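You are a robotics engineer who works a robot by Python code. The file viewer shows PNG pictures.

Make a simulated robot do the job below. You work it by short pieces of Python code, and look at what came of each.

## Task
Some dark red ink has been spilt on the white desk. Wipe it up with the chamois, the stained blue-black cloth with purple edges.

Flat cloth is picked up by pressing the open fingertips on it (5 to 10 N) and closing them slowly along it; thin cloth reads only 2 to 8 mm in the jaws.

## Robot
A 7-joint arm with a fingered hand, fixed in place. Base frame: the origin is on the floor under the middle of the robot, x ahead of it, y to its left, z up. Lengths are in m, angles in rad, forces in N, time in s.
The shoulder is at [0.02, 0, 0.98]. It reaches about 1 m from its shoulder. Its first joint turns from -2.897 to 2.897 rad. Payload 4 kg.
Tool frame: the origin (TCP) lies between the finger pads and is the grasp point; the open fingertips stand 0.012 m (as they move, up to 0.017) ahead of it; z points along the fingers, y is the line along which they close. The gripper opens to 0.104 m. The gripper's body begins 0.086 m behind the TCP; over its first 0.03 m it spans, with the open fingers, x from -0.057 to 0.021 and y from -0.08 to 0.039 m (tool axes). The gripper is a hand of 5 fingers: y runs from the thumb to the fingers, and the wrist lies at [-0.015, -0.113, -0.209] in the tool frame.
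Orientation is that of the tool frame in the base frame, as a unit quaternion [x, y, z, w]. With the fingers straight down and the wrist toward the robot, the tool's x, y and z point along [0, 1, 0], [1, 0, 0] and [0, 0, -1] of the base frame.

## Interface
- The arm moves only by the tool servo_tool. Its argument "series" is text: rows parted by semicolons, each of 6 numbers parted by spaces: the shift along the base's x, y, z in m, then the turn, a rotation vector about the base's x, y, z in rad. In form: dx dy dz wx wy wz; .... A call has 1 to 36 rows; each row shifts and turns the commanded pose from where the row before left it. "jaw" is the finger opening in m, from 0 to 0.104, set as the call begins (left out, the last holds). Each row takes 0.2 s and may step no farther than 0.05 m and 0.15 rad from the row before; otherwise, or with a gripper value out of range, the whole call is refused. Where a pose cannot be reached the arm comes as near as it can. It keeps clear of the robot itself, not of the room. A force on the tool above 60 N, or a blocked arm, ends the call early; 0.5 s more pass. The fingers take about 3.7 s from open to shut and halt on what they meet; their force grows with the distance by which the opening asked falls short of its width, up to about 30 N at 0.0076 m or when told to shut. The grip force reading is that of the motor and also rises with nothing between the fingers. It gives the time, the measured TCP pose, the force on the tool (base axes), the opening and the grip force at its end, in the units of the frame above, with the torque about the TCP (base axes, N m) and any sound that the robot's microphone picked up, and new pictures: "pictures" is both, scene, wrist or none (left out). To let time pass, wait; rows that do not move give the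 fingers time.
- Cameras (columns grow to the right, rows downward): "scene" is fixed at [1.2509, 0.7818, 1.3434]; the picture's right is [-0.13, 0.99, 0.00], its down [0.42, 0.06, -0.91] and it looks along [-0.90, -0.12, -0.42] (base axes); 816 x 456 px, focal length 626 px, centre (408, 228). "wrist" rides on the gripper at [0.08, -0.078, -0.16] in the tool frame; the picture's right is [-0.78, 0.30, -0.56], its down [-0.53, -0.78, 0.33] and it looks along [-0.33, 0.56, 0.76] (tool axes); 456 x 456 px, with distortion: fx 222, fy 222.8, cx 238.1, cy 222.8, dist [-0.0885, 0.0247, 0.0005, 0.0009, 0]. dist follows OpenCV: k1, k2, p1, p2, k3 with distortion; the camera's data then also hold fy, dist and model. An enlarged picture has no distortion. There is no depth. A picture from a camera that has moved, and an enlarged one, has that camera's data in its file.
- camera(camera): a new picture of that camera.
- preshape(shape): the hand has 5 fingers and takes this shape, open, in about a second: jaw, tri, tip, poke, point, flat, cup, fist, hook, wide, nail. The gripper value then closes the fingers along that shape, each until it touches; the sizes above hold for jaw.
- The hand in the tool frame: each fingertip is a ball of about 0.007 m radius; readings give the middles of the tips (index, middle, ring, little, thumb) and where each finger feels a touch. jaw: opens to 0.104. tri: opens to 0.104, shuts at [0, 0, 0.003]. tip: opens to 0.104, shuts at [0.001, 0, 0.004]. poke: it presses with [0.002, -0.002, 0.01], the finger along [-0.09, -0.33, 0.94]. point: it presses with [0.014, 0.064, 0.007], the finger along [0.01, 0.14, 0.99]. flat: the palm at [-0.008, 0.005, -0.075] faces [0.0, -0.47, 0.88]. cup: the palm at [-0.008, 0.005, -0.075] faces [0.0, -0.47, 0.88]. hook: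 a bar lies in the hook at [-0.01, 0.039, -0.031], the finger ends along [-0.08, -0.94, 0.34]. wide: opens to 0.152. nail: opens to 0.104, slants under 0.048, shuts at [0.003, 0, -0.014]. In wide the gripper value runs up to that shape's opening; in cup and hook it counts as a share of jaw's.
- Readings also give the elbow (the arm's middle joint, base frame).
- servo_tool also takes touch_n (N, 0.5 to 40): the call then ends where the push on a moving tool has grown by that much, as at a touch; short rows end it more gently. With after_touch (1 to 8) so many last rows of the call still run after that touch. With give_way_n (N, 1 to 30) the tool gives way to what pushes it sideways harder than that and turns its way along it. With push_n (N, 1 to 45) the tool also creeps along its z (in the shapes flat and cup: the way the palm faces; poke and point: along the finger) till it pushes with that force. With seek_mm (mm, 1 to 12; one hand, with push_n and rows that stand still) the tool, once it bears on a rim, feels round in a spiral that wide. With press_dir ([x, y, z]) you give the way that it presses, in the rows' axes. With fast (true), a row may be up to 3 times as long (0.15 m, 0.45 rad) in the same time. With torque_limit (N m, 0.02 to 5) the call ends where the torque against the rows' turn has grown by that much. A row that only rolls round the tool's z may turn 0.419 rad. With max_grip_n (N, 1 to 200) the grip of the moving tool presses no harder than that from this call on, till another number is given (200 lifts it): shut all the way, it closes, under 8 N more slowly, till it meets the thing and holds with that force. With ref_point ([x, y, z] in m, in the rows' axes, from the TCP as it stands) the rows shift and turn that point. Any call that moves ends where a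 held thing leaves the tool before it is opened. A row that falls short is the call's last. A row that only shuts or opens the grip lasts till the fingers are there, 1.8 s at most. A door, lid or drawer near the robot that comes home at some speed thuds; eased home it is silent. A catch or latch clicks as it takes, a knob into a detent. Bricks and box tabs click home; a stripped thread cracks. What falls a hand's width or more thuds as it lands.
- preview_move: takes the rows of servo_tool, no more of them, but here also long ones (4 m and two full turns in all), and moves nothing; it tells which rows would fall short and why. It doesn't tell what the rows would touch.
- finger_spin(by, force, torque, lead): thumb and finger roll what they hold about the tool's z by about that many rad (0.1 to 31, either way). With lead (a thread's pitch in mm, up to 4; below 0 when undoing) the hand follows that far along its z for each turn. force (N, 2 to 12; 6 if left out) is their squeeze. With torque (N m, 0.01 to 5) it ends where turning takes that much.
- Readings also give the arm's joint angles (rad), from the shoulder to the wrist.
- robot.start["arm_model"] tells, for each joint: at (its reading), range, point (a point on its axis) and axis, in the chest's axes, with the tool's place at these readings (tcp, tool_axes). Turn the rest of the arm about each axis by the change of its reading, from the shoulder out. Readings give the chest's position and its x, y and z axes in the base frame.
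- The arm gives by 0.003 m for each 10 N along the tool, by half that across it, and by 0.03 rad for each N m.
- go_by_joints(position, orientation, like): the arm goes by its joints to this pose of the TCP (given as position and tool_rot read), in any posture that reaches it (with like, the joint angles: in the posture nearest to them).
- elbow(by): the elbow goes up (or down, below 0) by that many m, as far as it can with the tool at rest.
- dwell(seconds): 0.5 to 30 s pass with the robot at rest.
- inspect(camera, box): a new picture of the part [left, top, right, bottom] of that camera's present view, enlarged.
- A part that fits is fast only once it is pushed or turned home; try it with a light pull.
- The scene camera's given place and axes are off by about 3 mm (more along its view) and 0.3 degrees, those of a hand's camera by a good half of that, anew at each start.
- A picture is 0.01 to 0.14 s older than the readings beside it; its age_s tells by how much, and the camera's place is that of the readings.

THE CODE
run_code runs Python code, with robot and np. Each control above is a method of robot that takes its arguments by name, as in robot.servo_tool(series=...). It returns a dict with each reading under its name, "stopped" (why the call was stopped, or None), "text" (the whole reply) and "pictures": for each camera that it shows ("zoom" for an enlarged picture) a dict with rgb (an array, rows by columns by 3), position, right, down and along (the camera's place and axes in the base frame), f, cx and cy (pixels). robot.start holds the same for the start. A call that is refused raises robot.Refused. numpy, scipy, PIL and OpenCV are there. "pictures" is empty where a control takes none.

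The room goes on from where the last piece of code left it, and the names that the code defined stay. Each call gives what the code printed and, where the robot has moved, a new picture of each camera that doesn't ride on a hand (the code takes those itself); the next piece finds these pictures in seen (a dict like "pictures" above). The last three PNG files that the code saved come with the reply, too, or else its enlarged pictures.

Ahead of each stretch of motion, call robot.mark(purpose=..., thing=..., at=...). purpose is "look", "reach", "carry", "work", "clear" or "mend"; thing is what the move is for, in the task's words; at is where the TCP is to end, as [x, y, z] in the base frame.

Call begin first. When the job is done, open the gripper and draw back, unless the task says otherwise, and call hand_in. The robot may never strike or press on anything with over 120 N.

Request:
begin()

```text
The code runs in /workdir/runs/start0.
time: 0.0
position: [0.268, 0.3872, 1.0006]
tool_rot: [0.707, 0.707, 0.0, 0.0]
ft_force: [0.5, 0.2, 1.4]
moment: [0.02, 0.01, 0.0]
opening: 0.1037
finger_force: 0.2
shape: jaw
fingertips: [[0.006, 0.0581, 0.0031], [-0.0113, 0.0582, 0.0041], [-0.0278, 0.0586, 0.0006], [-0.0423, 0.0565, -0.0191], [0.0001, -0.0597, 0.0022]]
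joint angles: [-1.223, 0.12, -0.002, 1.847, -0.71, 1.049, 1.548]
elbow: [0.0365, 0.043, 1.359]
chest position: [0.0002, 0.0003, 0.9798]
chest axes: [[1.0, 0.0, 0.0], [0.0, 1.0, 0.0], [0.0, 0.0, 1.0]]
at 0 s; pictures: scene
```

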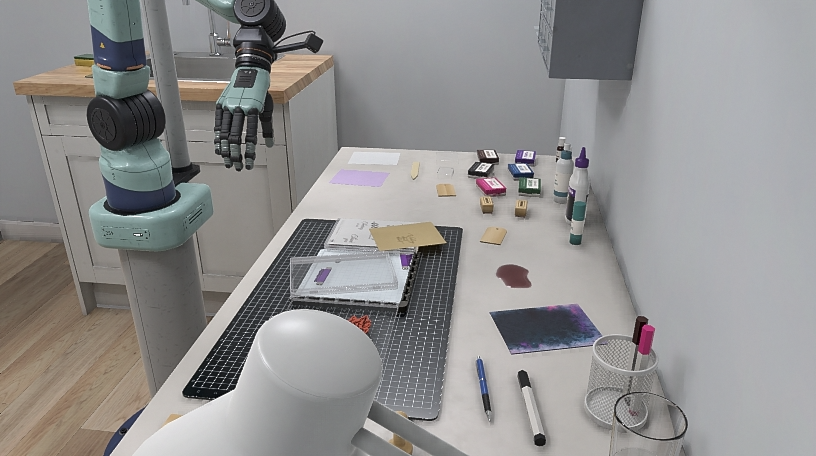

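```python
from PIL import Image
import cv2
print(robot.start.keys())
print(robot.start['arm_model'])
s=robot.start['pictures']['scene']
print({k:v for k,v in s.items() if k!='rgb'})
w=robot.camera(camera='wrist')
print(w['text'])
wp=w['pictures']['wrist']
print({k:v for k,v in wp.items() if k!='rgb'})
Image.fromarray(wp['rgb']).resize((912,912),Image.LANCZOS).save('w0.png')
z=robot.inspect(camera='scene',box=[440,220,680,380])
z0=z['pictures']['zoom']
print({k:v for k,v in z0.items() if k!='rgb'}, z0['rgb'].shape)
Image.fromarray(z0['rgb']).save('z0.png')
Image.fromarray(s['rgb']).resize((1632,912),Image.LANCZOS).save('s0.png')
```

```text
dict_keys(['stopped', 'text', 'time', 'position', 'tool_rot', 'ft_force', 'moment', 'opening', 'finger_force', 'shape', 'fingertips', 'joint angles', 'elbow', 'chest position', 'chest axes', 'pictures', 'arm_model'])
{'at': [-1.22278, 0.12113, -0.00157, 1.84603, -0.71017, 1.04894, 1.54758], 'range': [[-2.86234, 2.86234], [-1.46608, 2.05949], [-2.56563, 2.56563], [0.03491, 2.6529], [-2.86234, 2.86234], [-2.00713, 2.00713], [-3.00197, 3.00197]], 'point': [[0.02, 0.0, -0.19], [0.02, 0.0, 0.0], [0.0247, 0.013, 0.1132], [0.0357, 0.0432, 0.3772], [0.0741, 0.1486, 0.3303], [0.1558, 0.3725, 0.2305], [0.1979, 0.3725, 0.1746]], 'axis': [[0.0, 0.0, -1.0], [-0.9401, 0.341, 0.0], [0.0412, 0.1136, 0.9927], [-0.9395, 0.3426, -0.0002], [0.3161, 0.8666, -0.3862], [-0.7985, 0.0232, -0.6015], [0.6017, -0.0001, -0.7987]], 'slides': [False, False, False, False, False, False, False], 'tcp': [0.2692, 0.3875, 0.0212], 'tool_axes': [[0.0, 1.0, -0.0001], [1.0, 0.0, -0.0001], [-0.0001, -0.0001, -1.0]]}
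{'position': array([1.2509, 0.7818, 1.3434]), 'right': array([-0.1339,  0.991 ,  0.    ]), 'down': array([ 0.4188,  0.0566, -0.9063]), 'along': array([-0.8981, -0.1213, -0.4226]), 'f': 626.4, 'cx': 408.0, 'cy': 228.0, 'age_s': 0.057}
taken
{'position': array([0.1922, 0.4673, 1.162 ]), 'right': array([ 0.2963, -0.775 ,  0.5582]), 'down': array([-0.777 , -0.5354, -0.331 ]), 'along': array([ 0.5554, -0.3357, -0.7609]), 'f': 222.0, 'cx': 238.1, 'cy': 222.8, 'fy': 222.8, 'dist': array([-0.0885,  0.0247,  0.0005,  0.0009,  0.    ]), 'model': 'radial', 'age_s': 0.02}
{'position': array([1.2509, 0.7818, 1.3434]), 'right': array([-0.1339,  0.991 ,  0.    ]), 'down': array([ 0.4188,  0.0566, -0.9063]), 'along': array([-0.8981, -0.1213, -0.4226]), 'f': 1785.3, 'cx': -25.2, 'cy': 22.8, 'age_s': 0.057} (456, 816, 3)
at 0 s; pictures: w0.png, z0.png, s0.png
```

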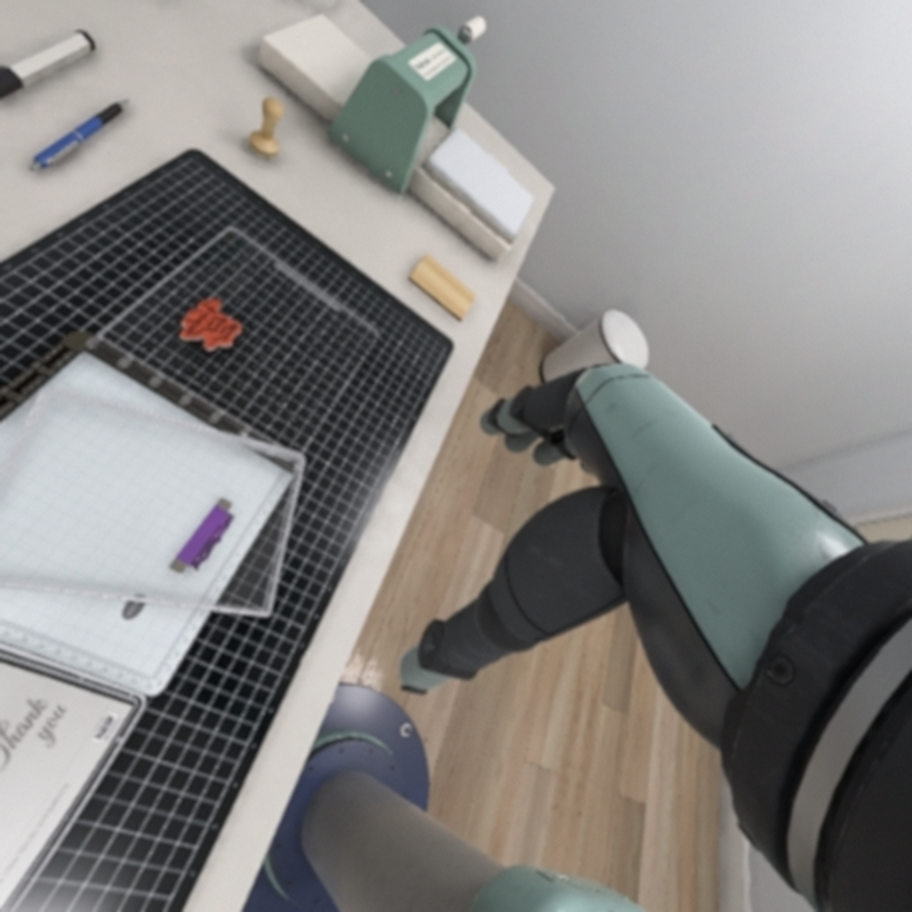

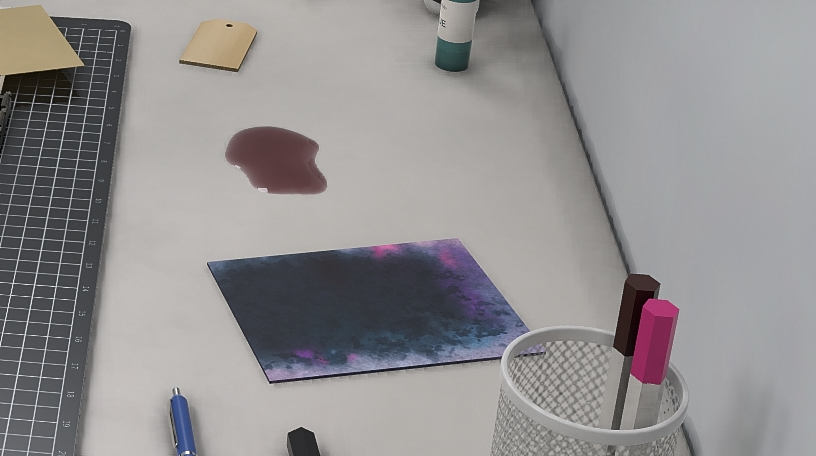

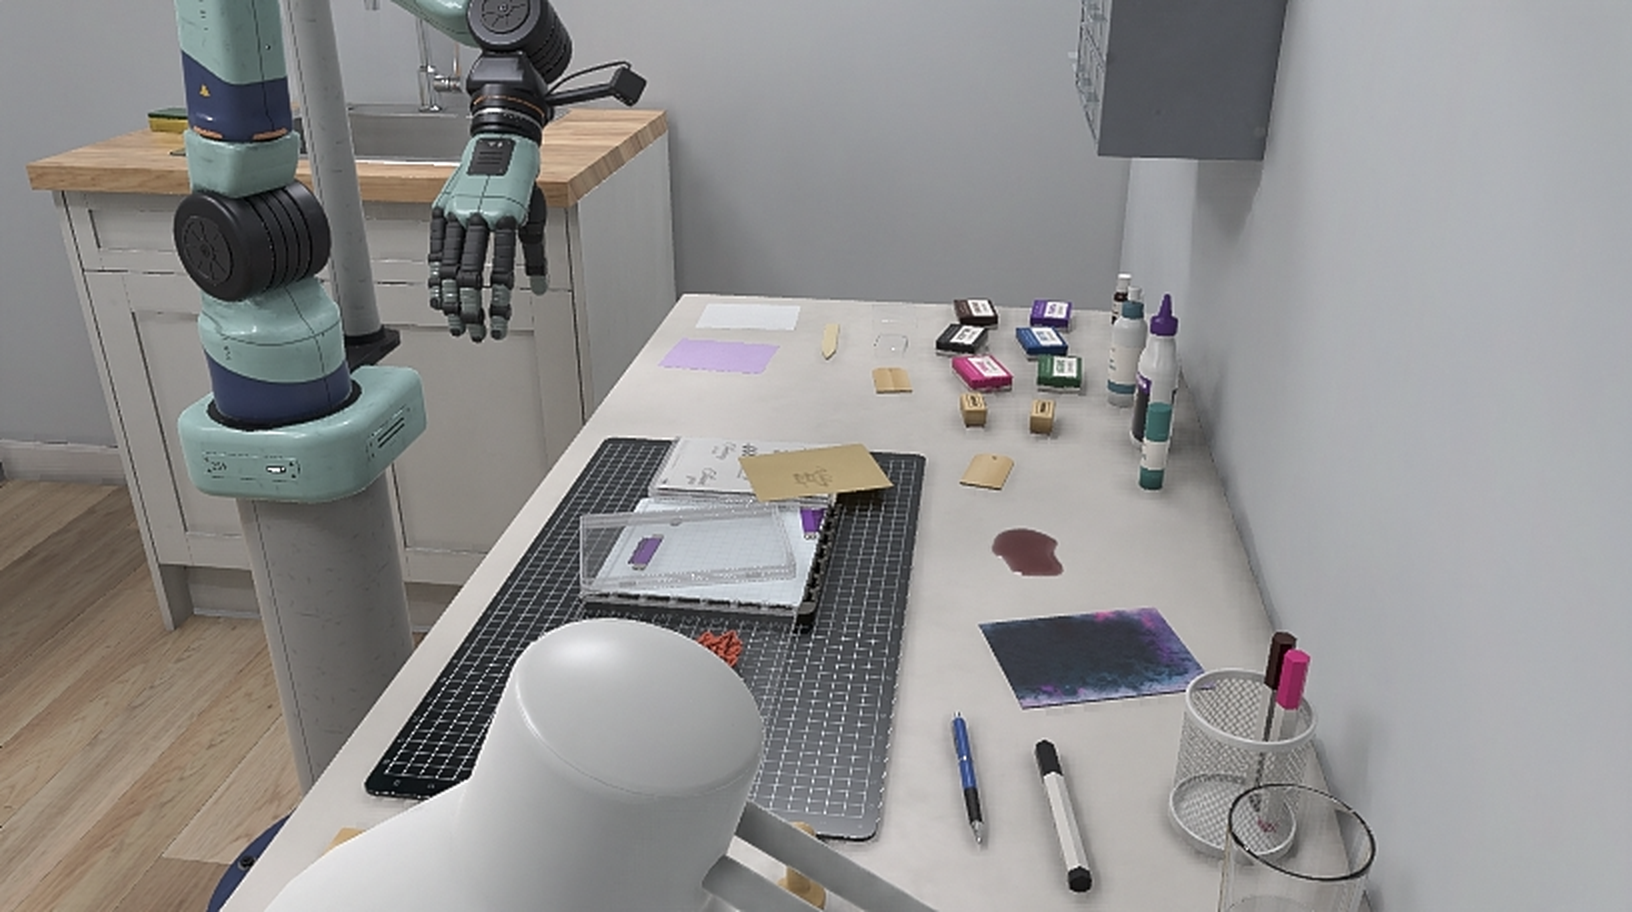

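```python
def ray(c,u,v):
    if 'dist' in c and c.get('dist') is not None:
        K=np.array([[c['f'],0,c['cx']],[0,c.get('fy',c['f']),c['cy']],[0,0,1]])
        x,y=cv2.undistortPoints(np.array([[[u,v]]],float),K,np.array(c['dist']))[0,0]
    else:
        x=(u-c['cx'])/c['f']; y=(v-c['cy'])/c['f']
    d=np.array(c['along'])+x*np.array(c['right'])+y*np.array(c['down'])
    return np.array(c['position']),d/np.linalg.norm(d)
def tri(*rs):
    A=np.zeros((3,3));b=np.zeros(3)
    for o,d in rs:
        M=np.eye(3)-np.outer(d,d);A+=M;b+=M@o
    p=np.linalg.solve(A,b)
    return p,[np.linalg.norm(np.cross(p-o,d)) for o,d in rs]
def onz(c,u,v,z):
    o,d=ray(c,u,v);return o+d*(z-o[2])/d[2]
def proj(c,p):
    q=np.array(p)-c['position'];x=q@c['right']/(q@c['along']);y=q@c['down']/(q@c['along'])
    if 'dist' in c and c.get('dist') is not None:
        k1,k2,p1,p2,k3=c['dist'];r2=x*x+y*y;f=1+k1*r2+k2*r2*r2+k3*r2**3
        x,y=x*f+2*p1*x*y+p2*(r2+2*x*x),y*f+p1*(r2+2*y*y)+2*p2*x*y
    return np.array([c['cx']+c['f']*x,c['cy']+c.get('fy',c['f'])*y])
np.set_printoptions(precision=4,suppress=True)
for n,a,b in [('pen tip',(128,101),(980,843)),('pen click',(33,168),(957,712)),('mat c1',(193,150),(877,838)),('mat c2',(453,345),(365,793)),('marker end',(90,40),(1080,880)),('purple',(203,537),(645,550))]:
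    print(n,tri(ray(wp,a[0]/2,a[1]/2),ray(s,b[0]/2,b[1]/2)))
for i,box in enumerate([[0,0,150,150],[100,100,250,250]]):
    zz=robot.inspect(camera='wrist',box=box)['pictures']['zoom']
    Image.fromarray(zz['rgb']).save(f'wz{i}.png'); globals()[f'wz{i}']=zz
zz=robot.inspect(camera='scene',box=[400,320,700,456])['pictures']['zoom']; sz1=zz
Image.fromarray(zz['rgb']).save('sz1.png')
```

```text
pen tip (array([0.5968, 0.7999, 0.7563]), [np.float64(0.004041458238400824), np.float64(0.004041458238400707)])
pen click (array([0.4599, 0.7796, 0.7593]), [np.float64(0.0046834068618204616), np.float64(0.004683406861820592)])
mat c1 (array([0.5988, 0.7304, 0.7541]), [np.float64(0.004863089501166027), np.float64(0.004863089501166248)])
mat c2 (array([0.599 , 0.3705, 0.7546]), [np.float64(0.002020069400370069), np.float64(0.0020200694003700724)])
marker end (array([0.6287, 0.8622, 0.761 ]), [np.float64(0.0053694774921417285), np.float64(0.0053694774921417)])
purple (array([0.2581, 0.4844, 0.769 ]), [np.float64(0.002091270535478517), np.float64(0.0020912705354785848)])
at 0 s; pictures: wz0.png, wz1.png, sz1.png
```

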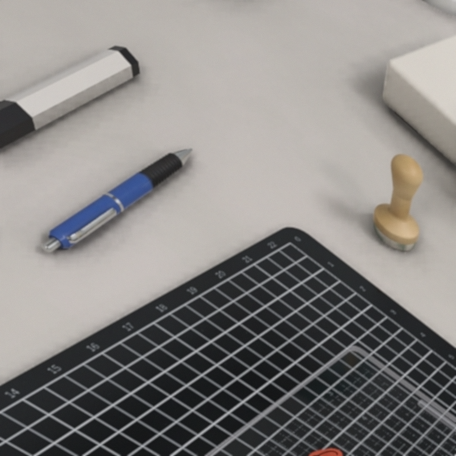

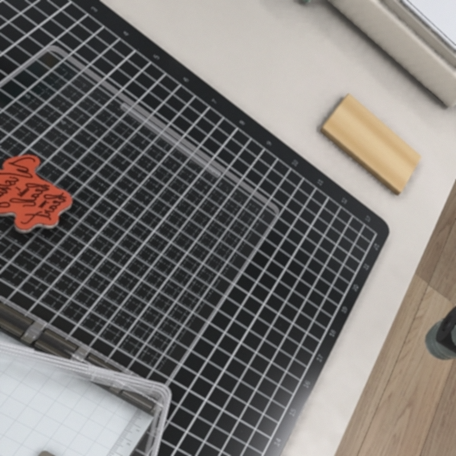

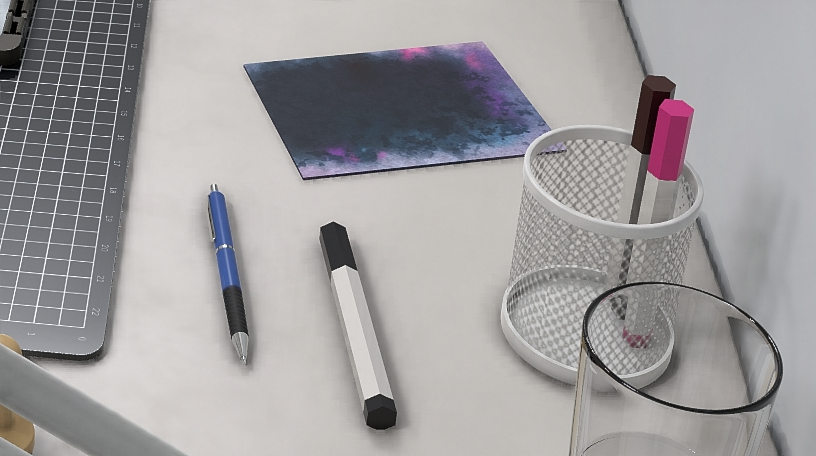

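```python
ZD=0.751
for n,p in [('c1',(207,263)),('c2',(458,238)),('c3',(546,351)),('c4',(270,381))]:
    print(n,onz(z0,*p,ZD+0.002))
for n,p in [('ink l',(225,155)),('ink t',(268,126)),('ink r',(327,185)),('ink b',(290,194)),('ink c',(277,160)),('tag',(180,63)),('tag',(238,70)),('tag',(257,27)),('glue',(452,68)),('wall',(600,190)),('wall',(540,30)),('mat',(130,25)),('mat',(75,450))]:
    print(n,onz(z0,*p,ZD))
for n,p in [('cup base',(586,325)),('pen click',(213,187)),('marker',(333,228))]:
    print(n,onz(sz1,*p,ZD))
def topview(c,x0,x1,y0,y1,z=ZD,res=0.001):
    # rows: x increasing downward, cols: y increasing right
    xs=np.arange(x0,x1,res);ys=np.arange(y0,y1,res)
    X,Y=np.meshgrid(xs,ys,indexing='ij')
    q=np.stack([X,Y,np.full_like(X,z)],-1)-c['position']
    d=q@c['along'];x=q@c['right']/d;y=q@c['down']/d
    if c.get('dist') is not None:
        k1,k2,p1,p2,k3=c['dist'];r2=x*x+y*y;f=1+k1*r2+k2*r2*r2
        x,y=x*f+2*p1*x*y+p2*(r2+2*x*x),y*f+p1*(r2+2*y*y)+2*p2*x*y
    u=c['cx']+c['f']*x;v=c['cy']+c.get('fy',c['f'])*y
    u[d<0]=-10
    im=cv2.remap(np.ascontiguousarray(c['rgb']),u.astype('f4'),v.astype('f4'),cv2.INTER_CUBIC)
    for gx in np.arange(np.ceil(x0*10)/10,x1,0.1):
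        r=int((gx-x0)/res);cv2.line(im,(0,r),(im.shape[1],r),(0,200,0),1);cv2.putText(im,f'x{gx:.1f}',(2,r-2),0,0.45,(255,0,0),1)
    for gy in np.arange(np.ceil(y0*10)/10,y1,0.1):
        r=int((gy-y0)/res);cv2.line(im,(r,0),(r,im.shape[0]),(0,200,0),1);cv2.putText(im,f'y{gy:.1f}',(r+2,12),0,0.45,(255,0,0),1)
    return im
Image.fromarray(topview(s,-0.2,0.75,0.3,1.1)).save('top.png')
zz=robot.inspect(camera='scene',box=[480,0,760,260])['pictures']['zoom']; sz2=zz
Image.fromarray(zz['rgb']).save('sz2.png')
```

```text
c1 [0.3194 0.7983 0.753 ]
c2 [0.2697 0.9525 0.753 ]
c3 [0.3852 0.9884 0.753 ]
c4 [0.4341 0.8345 0.753 ]
ink l [0.1793 0.8081 0.751 ]
ink t [0.1336 0.8376 0.751 ]
ink r [0.2109 0.8749 0.751 ]
ink b [0.2259 0.8505 0.751 ]
ink c [0.1815 0.8429 0.751 ]
tag [0.042  0.7736 0.751 ]
tag [0.048  0.8167 0.751 ]
tag [-0.0299  0.8313  0.751 ]
glue [0.0233 0.9746 0.751 ]
wall [0.1936 1.0515 0.751 ]
wall [-0.0538  1.0496  0.751 ]
mat [-0.0203  0.7328  0.751 ]
mat [0.5048 0.7335 0.751 ]
cup base [0.5376 0.9754 0.751 ]
pen click [0.4472 0.7833 0.751 ]
marker [0.4755 0.8501 0.751 ]
at 0 s; pictures: top.png, sz2.png
```

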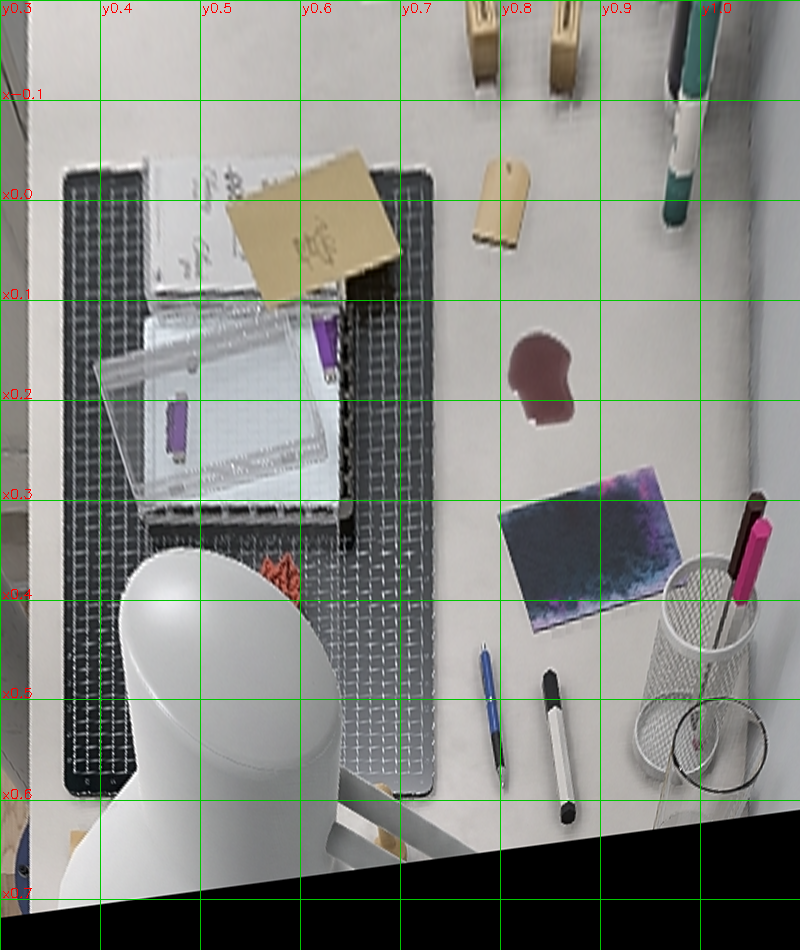

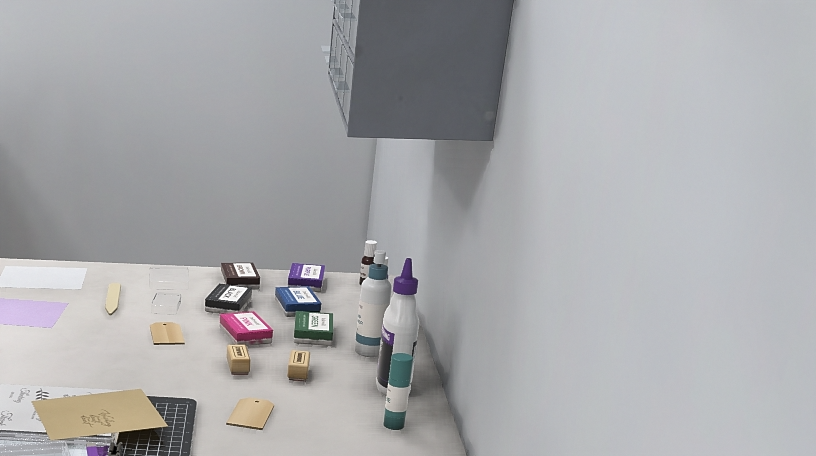

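```python
sz3=robot.inspect(camera='scene',box=[270,205,470,330])['pictures']['zoom']
Image.fromarray(sz3['rgb']).save('sz3.png')
wz2=robot.inspect(camera='wrist',box=[0,150,200,350])['pictures']['zoom']
Image.fromarray(wz2['rgb']).resize((912,912),Image.LANCZOS).save('wz2.png')
sz4=robot.inspect(camera='scene',box=[130,0,400,180])['pictures']['zoom']
Image.fromarray(sz4['rgb']).save('sz4.png')
```

```text
at 0 s; pictures: sz3.png, wz2.png, sz4.png
```

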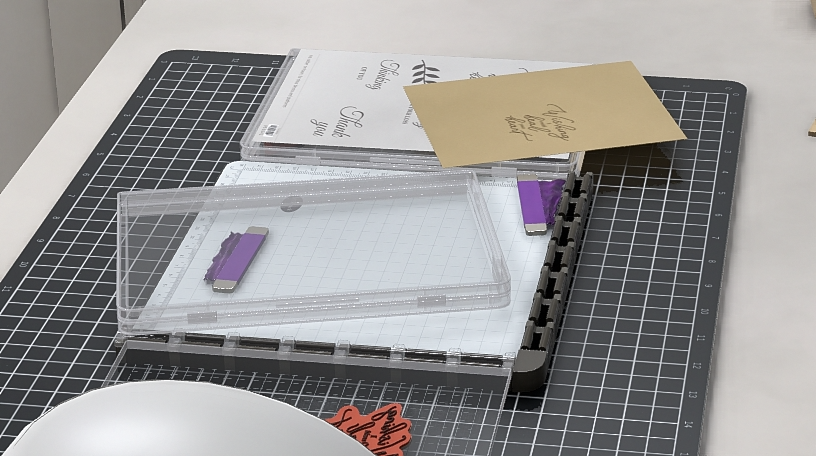

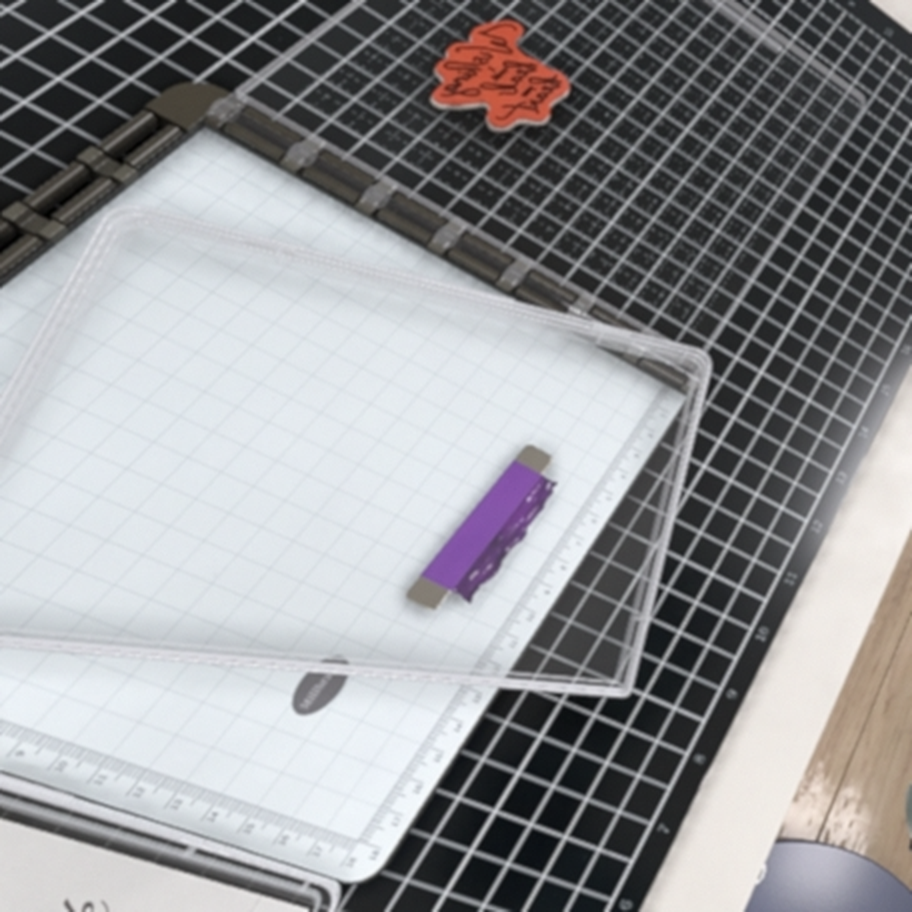

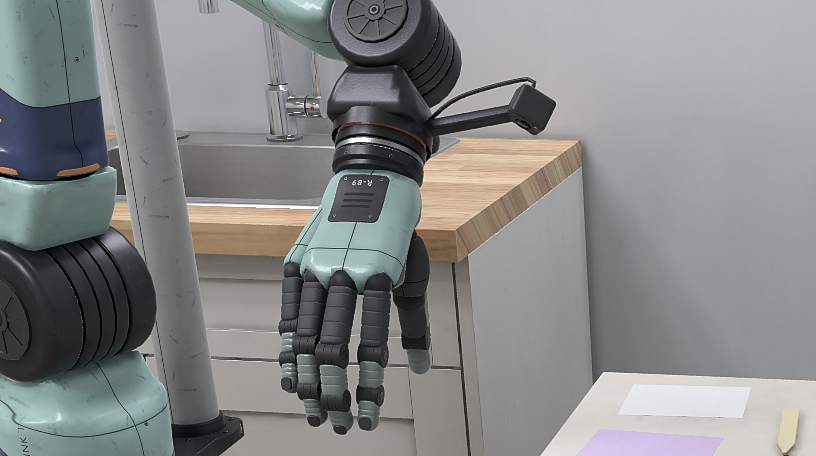

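```python
from scipy.spatial.transform import Rotation as Ro
for n,a,b in [('box1',(708,358),(120,312)),('box2',(632,694),(119,194)),('box3',(112,212),(509,284)),('hinge',(185,95),(535,358))]:
    print(n,tri(ray(wz2,a[0]/2,a[1]/2),ray(sz3,*b)))
print('card',onz(sz3,687,140,0.785),onz(sz3,631,62,0.785),onz(sz3,443,167,0.785))
def Rtool(head,pitch,roll=0):
    # head: azimuth of tool y (deg); pitch: fingers raised from straight down (deg); roll about heading
    R0=np.array([[0,1,0],[1,0,0],[0,0,-1]],float).T
    return Ro.from_euler('z',head,degrees=True).as_matrix()@Ro.from_euler('x',roll,degrees=True).as_matrix()@Ro.from_euler('y',-pitch,degrees=True).as_matrix()@R0
def ser(rows): return '; '.join(' '.join(f'{v:.5f}' for v in r) for r in rows)
def rows_to(p0,R0,p1,R1,n):
    w=Ro.from_matrix(R1@R0.T).as_rotvec()
    return [np.r_[(np.array(p1)-p0)/n,w/n]]*n
p0=np.array(robot.start['position']);R0=Ro.from_quat(robot.start['tool_rot']).as_matrix()
for name,p,R in [('pinch centre',[0.352,0.893,0.763],Rtool(70,0)),('pinch near',[0.345,0.84,0.763],Rtool(70,0)),('pinch corner',[0.33,0.815,0.763],Rtool(70,0))]:
    print(name,robot.preview_move(series=ser(rows_to(p0,R0,p,R,4)))['text'])
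for h,pt in [(90,8),(90,13),(80,8),(100,10)]:
    R=Rtool(h,pt);p=np.array([0.35,0.89,0.76])-R@np.array([-0.011,0.106,-0.02])
    print(h,pt,p,robot.preview_move(series=ser(rows_to(p0,R0,p,R,4)))['text'])
```

```text
box1 (array([0.3499, 0.4533, 0.7873]), [np.float64(0.002511185089729002), np.float64(0.0025111850897289304)])
box2 (array([0.2269, 0.4133, 0.7837]), [np.float64(0.003386369970925133), np.float64(0.003386369970925313)])
box3 (array([0.2935, 0.6306, 0.7824]), [np.float64(0.0035798035067237865), np.float64(0.0035798035067237614)])
hinge (array([0.3432, 0.6496, 0.7721]), [np.float64(0.004341437593197221), np.float64(0.00434143759319737)])
card [0.1261 0.7077 0.785 ] [0.0272 0.6668 0.785 ] [0.1762 0.5806 0.785 ]
pinch centre would fall short: row 4 (row 4: joint 4 at its end (1 is at the shoulder); short by 0.089 m and 0.192 rad; no clear posture reaches the last pose from here)
fingertips at the last pose, as now bent (base frame): [[0.367, 0.95, 0.761], [0.384, 0.945, 0.76], [0.4, 0.939, 0.764], [0.413, 0.932, 0.783], [0.333, 0.838, 0.762]]
pinch near would fall short: row 4 (row 4: joint 4 at its end (1 is at the shoulder); short by 0.031 m and 0.07 rad; no clear posture reaches the last pose from here; it does with the tool turned by [0.489, -0.175, 0.0] rad about the base axes)
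fingertips at the last pose, as now bent (base frame): [[0.36, 0.897, 0.761], [0.377, 0.892, 0.76], [0.392, 0.886, 0.764], [0.406, 0.879, 0.783], [0.326, 0.785, 0.762]]
pinch corner every row is in reach
fingertips at the last pose, as now bent (base frame): [[0.345, 0.872, 0.761], [0.362, 0.867, 0.76], [0.378, 0.861, 0.764], [0.391, 0.854, 0.783], [0.311, 0.76, 0.762]]
90 8 [0.339  0.7878 0.7254] every row is in reach
fingertips at the last pose, as now bent (base frame): [[0.334, 0.846, 0.731], [0.351, 0.847, 0.73], [0.368, 0.847, 0.734], [0.383, 0.842, 0.753], [0.34, 0.73, 0.716]]
90 13 [0.339  0.7912 0.7167] every row is in reach
fingertips at the last pose, as now bent (base frame): [[0.334, 0.849, 0.727], [0.351, 0.85, 0.727], [0.368, 0.849, 0.73], [0.383, 0.843, 0.749], [0.34, 0.734, 0.702]]
80 8 [0.3214 0.7913 0.7254] every row is in reach
fingertips at the last pose, as now bent (base frame): [[0.327, 0.849, 0.731], [0.344, 0.848, 0.73], [0.361, 0.844, 0.734], [0.374, 0.837, 0.753], [0.313, 0.734, 0.716]]
100 10 [0.3567 0.7887 0.7219] every row is in reach
fingertips at the last pose, as now bent (base frame): [[0.342, 0.845, 0.73], [0.359, 0.849, 0.729], [0.375, 0.851, 0.733], [0.391, 0.849, 0.751], [0.368, 0.732, 0.71]]
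at 0 s; pictures: scene
```

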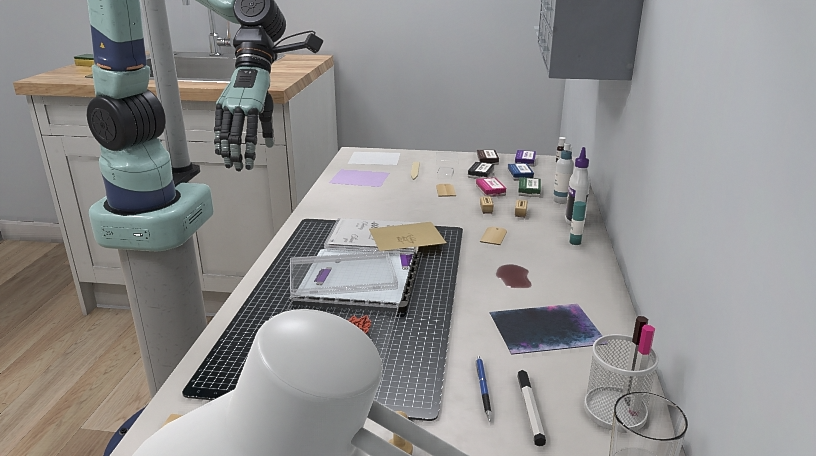

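```python
robot.mark(purpose='reach',thing='chamois',at=[0.339,0.79,0.722])
r=robot.preshape(shape='flat')
print(r['text'])
sz4=robot.inspect(camera='scene',box=[130,0,400,180])['pictures']['zoom']
Image.fromarray(sz4['rgb']).save('sz4.png')
wp1=robot.camera(camera='wrist')['pictures']['wrist']
Image.fromarray(wp1['rgb']).resize((912,912),Image.LANCZOS).save('w1.png')
tips=np.array(r['fingertips'])
for pt in (5,10,15,20):
    print(pt,(Rtool(90,pt)@np.vstack([tips,[-0.008,0.005,-0.075],[-0.015,-0.113,-0.209],[0.08,-0.078,-0.16]]).T).T)
```

```text
time: 0.9
position: [0.2681, 0.3872, 1.0006]
tool_rot: [0.707, 0.707, 0.0, 0.0]
ft_force: [0.3, -0.3, -0.8]
moment: [0.02, 0.03, -0.03]
opening: 0.0
finger_force: 0.0
shape: flat
fingertips: [[0.0118, 0.0943, -0.0223], [-0.0113, 0.1045, -0.0181], [-0.0318, 0.0949, -0.0207], [-0.0528, 0.0727, -0.0317], [0.0482, 0.0522, -0.0442]]
joint angles: [-1.223, 0.122, -0.002, 1.847, -0.71, 1.049, 1.548]
elbow: [0.0365, 0.043, 1.359]
chest position: [0.0002, 0.0003, 0.9798]
chest axes: [[1.0, 0.0, 0.0], [0.0, 1.0, 0.0], [0.0, 0.0, 1.0]]
5 [[-0.0118  0.092   0.0304]
 [ 0.0113  0.1025  0.0271]
 [ 0.0318  0.0927  0.0289]
 [ 0.0528  0.0697  0.0379]
 [-0.0482  0.0481  0.0486]
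 [ 0.008  -0.0016  0.0752]
 [ 0.015  -0.1308  0.1984]
 [-0.08   -0.0916  0.1526]]
10 [[-0.0118  0.089   0.0383]
 [ 0.0113  0.0998  0.036 ]
 [ 0.0318  0.0899  0.0369]
 [ 0.0528  0.0661  0.0438]
 [-0.0482  0.0437  0.0526]
 [ 0.008  -0.0081  0.0747]
 [ 0.015  -0.1476  0.1862]
 [-0.08   -0.1046  0.144 ]]
15 [[-0.0118  0.0853  0.0459]
 [ 0.0113  0.0963  0.0445]
 [ 0.0318  0.0863  0.0446]
 [ 0.0528  0.062   0.0494]
 [-0.0482  0.039   0.0562]
 [ 0.008  -0.0146  0.0737]
 [ 0.015  -0.1632  0.1726]
 [-0.08   -0.1168  0.1344]]
20 [[-0.0118  0.081   0.0532]
 [ 0.0113  0.092   0.0527]
 [ 0.0318  0.0821  0.0519]
 [ 0.0528  0.0575  0.0547]
 [-0.0482  0.0339  0.0594]
 [ 0.008  -0.021   0.0722]
 [ 0.015  -0.1777  0.1577]
 [-0.08   -0.128   0.1237]]
at 1 s; pictures: scene, sz4.png, w1.png
```

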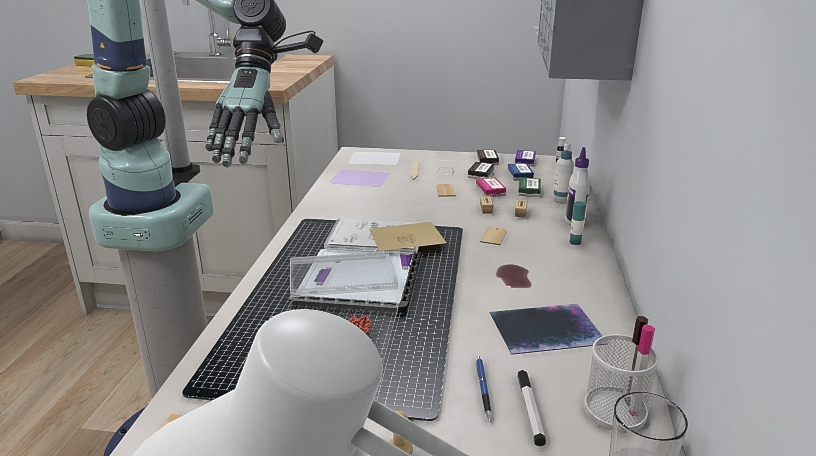

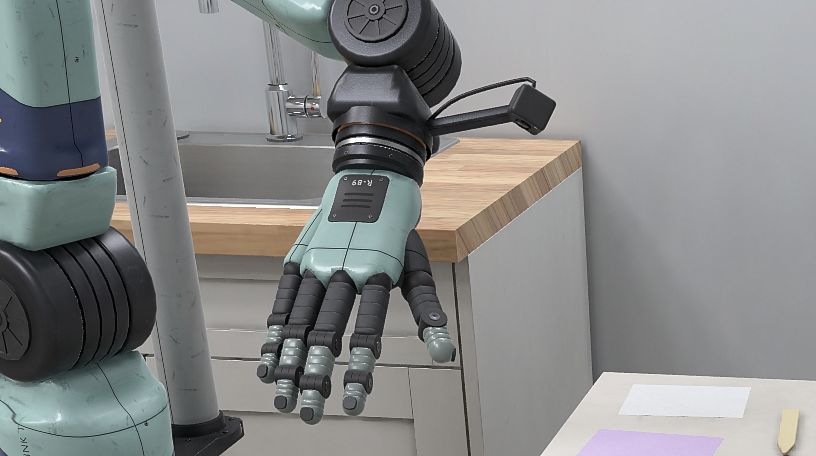

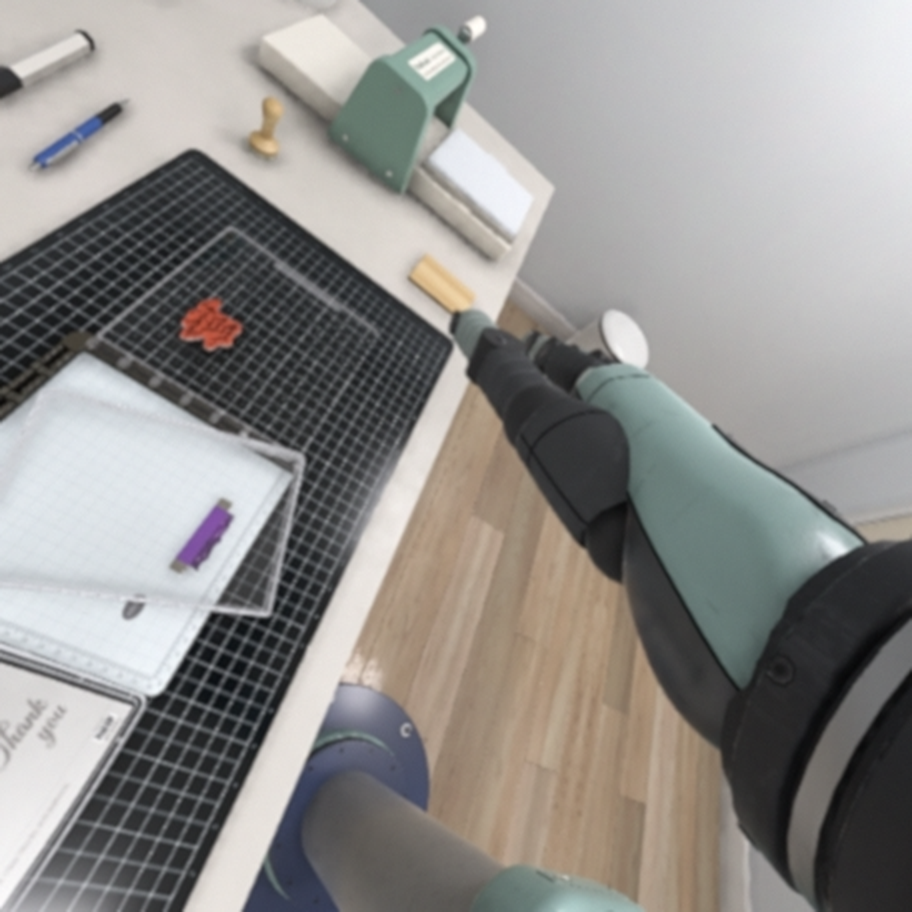

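```python
def pose(r): return np.array(r['position']),Ro.from_quat(r['tool_rot']).as_matrix()
p0,R0=pose(r)
CT=tips[:3].mean(0)
sil=[]
for (u,v),xt in [((470,375),0.043),((512,440),0.035),((550,495),0.027),((588,548),0.02),((620,578),0.015),((660,680),0.015),((720,745),0.015)]:
    o,d=ray(wp1,u/2,v/2);o=R0.T@(o-p0);d=R0.T@d
    sil.append(o+d*(xt-o[0])/d[0])
sil=np.array(sil);print(sil)
for pt in (5,8,12):
    R=Rtool(90,pt,-1.8)
    print(pt,'tips',(R@(tips-CT).T).T[:,2]);print((R@(sil-CT).T).T+[0,0,0.76])
def smooth(n):
    t=np.linspace(0,1,n+1);return t*t*(3-2*t)
def path_rows(p0,R0,Cs,Rs):
    rows=[];p=np.array(p0);R=R0
    for C,Rn in zip(Cs,Rs):
        pn=np.array(C)-Rn@CT
        rows.append(np.r_[pn-p,Ro.from_matrix(Rn@R.T).as_rotvec()]);p=pn;R=Rn
    return np.array(rows)
RW=Rtool(92,7,-1.8)
C0=p0+R0@CT
Cs=[[0.357,0.65,0.93],[0.357,0.87,0.80],[0.357,0.87,0.757],[0.15,0.84,0.757],[0.15,0.81,0.757],[0.22,0.81,0.757],[0.22,0.88,0.757],[0.15,0.88,0.757],[0.357,0.87,0.757]]
Rs=[Rtool(50,4,-1)]+[RW]*8
print(robot.preview_move(series=ser(path_rows(p0,R0,Cs,Rs)))['text'])
am=robot.start['arm_model']
def fk(q):
    T=np.eye(4);pts=[]
    for i in range(7):
        a=np.array(am['axis'][i]);c=np.array(am['point'][i]);pts.append(T[:3,:3]@c+T[:3,3])
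        Ri=Ro.from_rotvec(a/np.linalg.norm(a)*(q[i]-am['at'][i])).as_matrix();Ti=np.eye(4);Ti[:3,:3]=Ri;Ti[:3,3]=c-Ri@c;T=T@Ti
    return T[:3,:3]@np.array(am['tcp'])+T[:3,3]+[0,0,0.98],T[:3,:3]@np.array(am['tool_axes']).T,np.array(pts)+[0,0,0.98]
def ikstep(q,p,R):
    for _ in range(10):
        pp,RR,_=fk(q);e=np.r_[p-pp,0.3*Ro.from_matrix(R@RR.T).as_rotvec()]
        if np.linalg.norm(e)<1e-5:break
        J=np.zeros((6,7))
        for i in range(7):
            dq=q.copy();dq[i]+=1e-5;p2,R2,_=fk(dq);J[:,i]=np.r_[p2-pp,0.3*Ro.from_matrix(R2@RR.T).as_rotvec()]/1e-5
        q=q+J.T@np.linalg.solve(J@J.T+1e-5*np.eye(6),e)
    return q
q=np.array(r['joint angles']);Cp=C0;Rp=R0
for C,R in zip(Cs,Rs):
    w_=Ro.from_matrix(R@Rp.T).as_rotvec()
    for t in np.linspace(0,1,11)[1:]:
        Rt=Ro.from_rotvec(w_*t).as_matrix()@Rp;q=ikstep(q,Cp+(np.array(C)-Cp)*t-Rt@CT,Rt)
    Cp=np.array(C);Rp=R;print(C,q,fk(q)[2][3],fk(q)[2][5])
```

```text
[[ 0.043   0.0287 -0.0505]
 [ 0.035  -0.0078 -0.0794]
 [ 0.027  -0.0233 -0.09  ]
 [ 0.02   -0.0346 -0.0977]
 [ 0.015  -0.0396 -0.1028]
 [ 0.015  -0.0582 -0.1138]
 [ 0.015  -0.066  -0.1239]]
5 tips [ 0.0009 -0.0017  0.0007  0.0104  0.0179]
[[-0.0542 -0.0715  0.7823]
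 [-0.047  -0.1105  0.8081]
 [-0.0393 -0.1268  0.8176]
 [-0.0325 -0.1387  0.8245]
 [-0.0276 -0.1441  0.8293]
 [-0.0279 -0.1637  0.8386]
 [-0.0282 -0.1723  0.848 ]]
8 tips [ 0.0007 -0.0013  0.0006  0.009   0.0154]
[[-0.054  -0.0727  0.7785]
 [-0.0468 -0.1129  0.8023]
 [-0.0391 -0.1297  0.8109]
 [-0.0322 -0.1419  0.8172]
 [-0.0274 -0.1476  0.8217]
 [-0.0276 -0.1676  0.83  ]
 [-0.0279 -0.1768  0.8389]]
12 tips [ 0.0004 -0.0008  0.0004  0.0072  0.012 ]
[[-0.0539 -0.0739  0.7734]
 [-0.0465 -0.1157  0.7943]
 [-0.0388 -0.133   0.8018]
 [-0.0319 -0.1456  0.8072]
 [-0.0271 -0.1516  0.8112]
 [-0.0273 -0.1722  0.8181]
 [-0.0275 -0.1819  0.8264]]
every row is in reach
fingertips at the last pose, as now bent (base frame): [[0.336, 0.865, 0.758], [0.358, 0.878, 0.756], [0.38, 0.868, 0.759], [0.401, 0.846, 0.768], [0.301, 0.82, 0.775]]
[0.357, 0.65, 0.93] [-1.0631  0.5412  0.1651  1.598  -0.7819  0.4233  0.9239] [0.1152 0.1711 1.3057] [0.2142 0.4774 1.1038]
[0.357, 0.87, 0.8] [-0.8214  1.4243  0.9864  0.6111 -0.7168  0.6415 -0.4492] [0.2761 0.2752 1.0354] [0.3646 0.6373 0.9618]
[0.357, 0.87, 0.757] [-0.8294  1.4911  0.9852  0.5902 -0.7216  0.5965 -0.4787] [0.2758 0.2794 1.0102] [0.3646 0.6373 0.9188]
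[0.15, 0.84, 0.757] [-1.0863  1.1212  0.4709  1.207  -0.8168  0.1724  0.2839] [0.1794 0.3029 1.1451] [0.1576 0.6073 0.9188]
[0.15, 0.81, 0.757] [-1.096   1.0467  0.3931  1.3359 -0.8116  0.0854  0.3379] [0.1704 0.2926 1.1701] [0.1576 0.5773 0.9188]
[0.22, 0.81, 0.757] [-0.8765  1.1464  0.6214  1.2489 -0.8564  0.1953  0.1352] [0.2416 0.2661 1.1364] [0.2276 0.5773 0.9188]
[0.22, 0.88, 0.757] [-0.954   1.3215  0.7524  0.9106 -0.8359  0.3827 -0.0129] [0.233  0.3004 1.0737] [0.2276 0.6473 0.9188]
[0.15, 0.88, 0.757] [-1.0846  1.2361  0.5955  1.0127 -0.8629  0.2992  0.2196] [0.1877 0.3173 1.1048] [0.1576 0.6473 0.9188]
[0.357, 0.87, 0.757] [-0.8248  1.498   1.0129  0.5903 -0.758   0.6021 -0.4677] [0.2772 0.2784 1.0075] [0.3646 0.6373 0.9188]
at 1 s; pictures: scene
```

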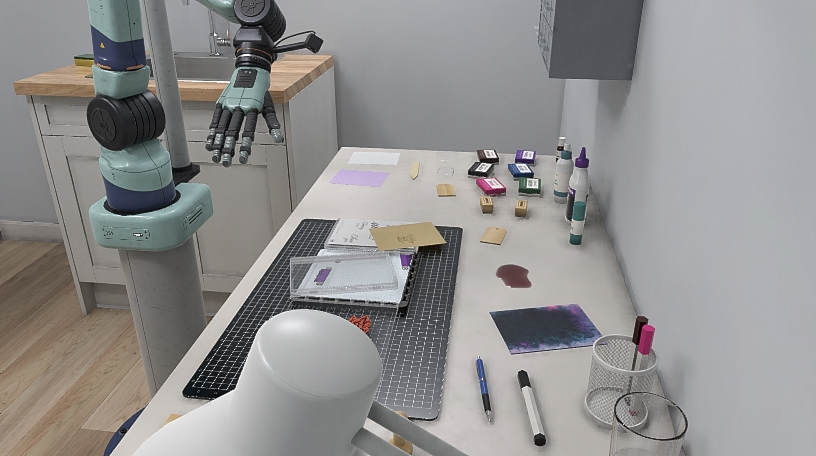

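```python
RW=Rtool(88,8,-1.8)
C1=np.array([0.355,0.872,0.795])
w_=Ro.from_matrix(RW@R0.T).as_rotvec()
ts=smooth(17)[1:]
Cs=[np.r_[(C0+(C1-C0)*t)[:2],C0[2]+(C1[2]-C0[2])*(0.5*t+0.5*t*t)] for t in ts]
Rs=[Ro.from_rotvec(w_*t).as_matrix()@R0 for t in ts]
rows=path_rows(p0,R0,Cs,Rs)
print(np.linalg.norm(rows[:,:3],axis=1).max(),np.linalg.norm(rows[:,3:],axis=1).max())
pv=robot.preview_move(series=ser(rows))['text'];print(pv)
assert 'every row' in pv
robot.mark(purpose='reach',thing='chamois',at=list(map(float,np.array([0.355,0.872,0.759])-RW@CT)))
r=robot.servo_tool(series=ser(rows),pictures='both')
print(r['text'])
def tipsW(r):
    p,R=pose(r);return (R@np.array(r['fingertips']).T).T+p
print(tipsW(r))
wp2=r['pictures']['wrist']
Image.fromarray(wp2['rgb']).resize((912,912),Image.LANCZOS).save('w2.png')
Image.fromarray(topview(wp2,0.0,0.6,0.6,1.1,res=0.0007)).save('top.png')
zz=robot.inspect(camera='scene',box=[380,190,680,380])['pictures']['zoom']
Image.fromarray(zz['rgb']).save('z.png')
```

```text
0.04223351727102988 0.13602233091806865
every row is in reach
fingertips at the last pose, as now bent (base frame): [[0.334, 0.869, 0.796], [0.357, 0.88, 0.794], [0.378, 0.869, 0.797], [0.397, 0.845, 0.805], [0.296, 0.826, 0.812]]
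time: 4.9
position: [0.3425, 0.7779, 0.7617]
tool_rot: [0.017, 0.997, 0.07, 0.015]
ft_force: [-0.5, -0.1, 0.7]
moment: [0.0, -0.01, 0.01]
opening: 0.0
finger_force: 0.0
shape: flat
fingertips: [[0.0122, 0.0958, -0.0253], [-0.01, 0.106, -0.0192], [-0.0327, 0.0979, -0.0232], [-0.0551, 0.0762, -0.0375], [0.04, 0.0549, -0.0474]]
joint angles: [-0.831, 1.4, 0.918, 0.674, -0.749, 0.555, -0.304]
elbow: [0.2711, 0.2781, 1.0437]
joints allow a turn about the tool's z of: [1.396, -0.524]
chest position: [0.0002, 0.0003, 0.9798]
chest axes: [[1.0, 0.0, 0.0], [0.0, 1.0, 0.0], [0.0, 0.0, 1.0]]
[[0.3325 0.8696 0.7998]
 [0.3552 0.8798 0.7958]
 [0.3775 0.8704 0.7993]
 [0.3988 0.8461 0.811 ]
 [0.3028 0.8271 0.8152]]
at 5 s; pictures: scene, w2.png, top.png, z.png
```

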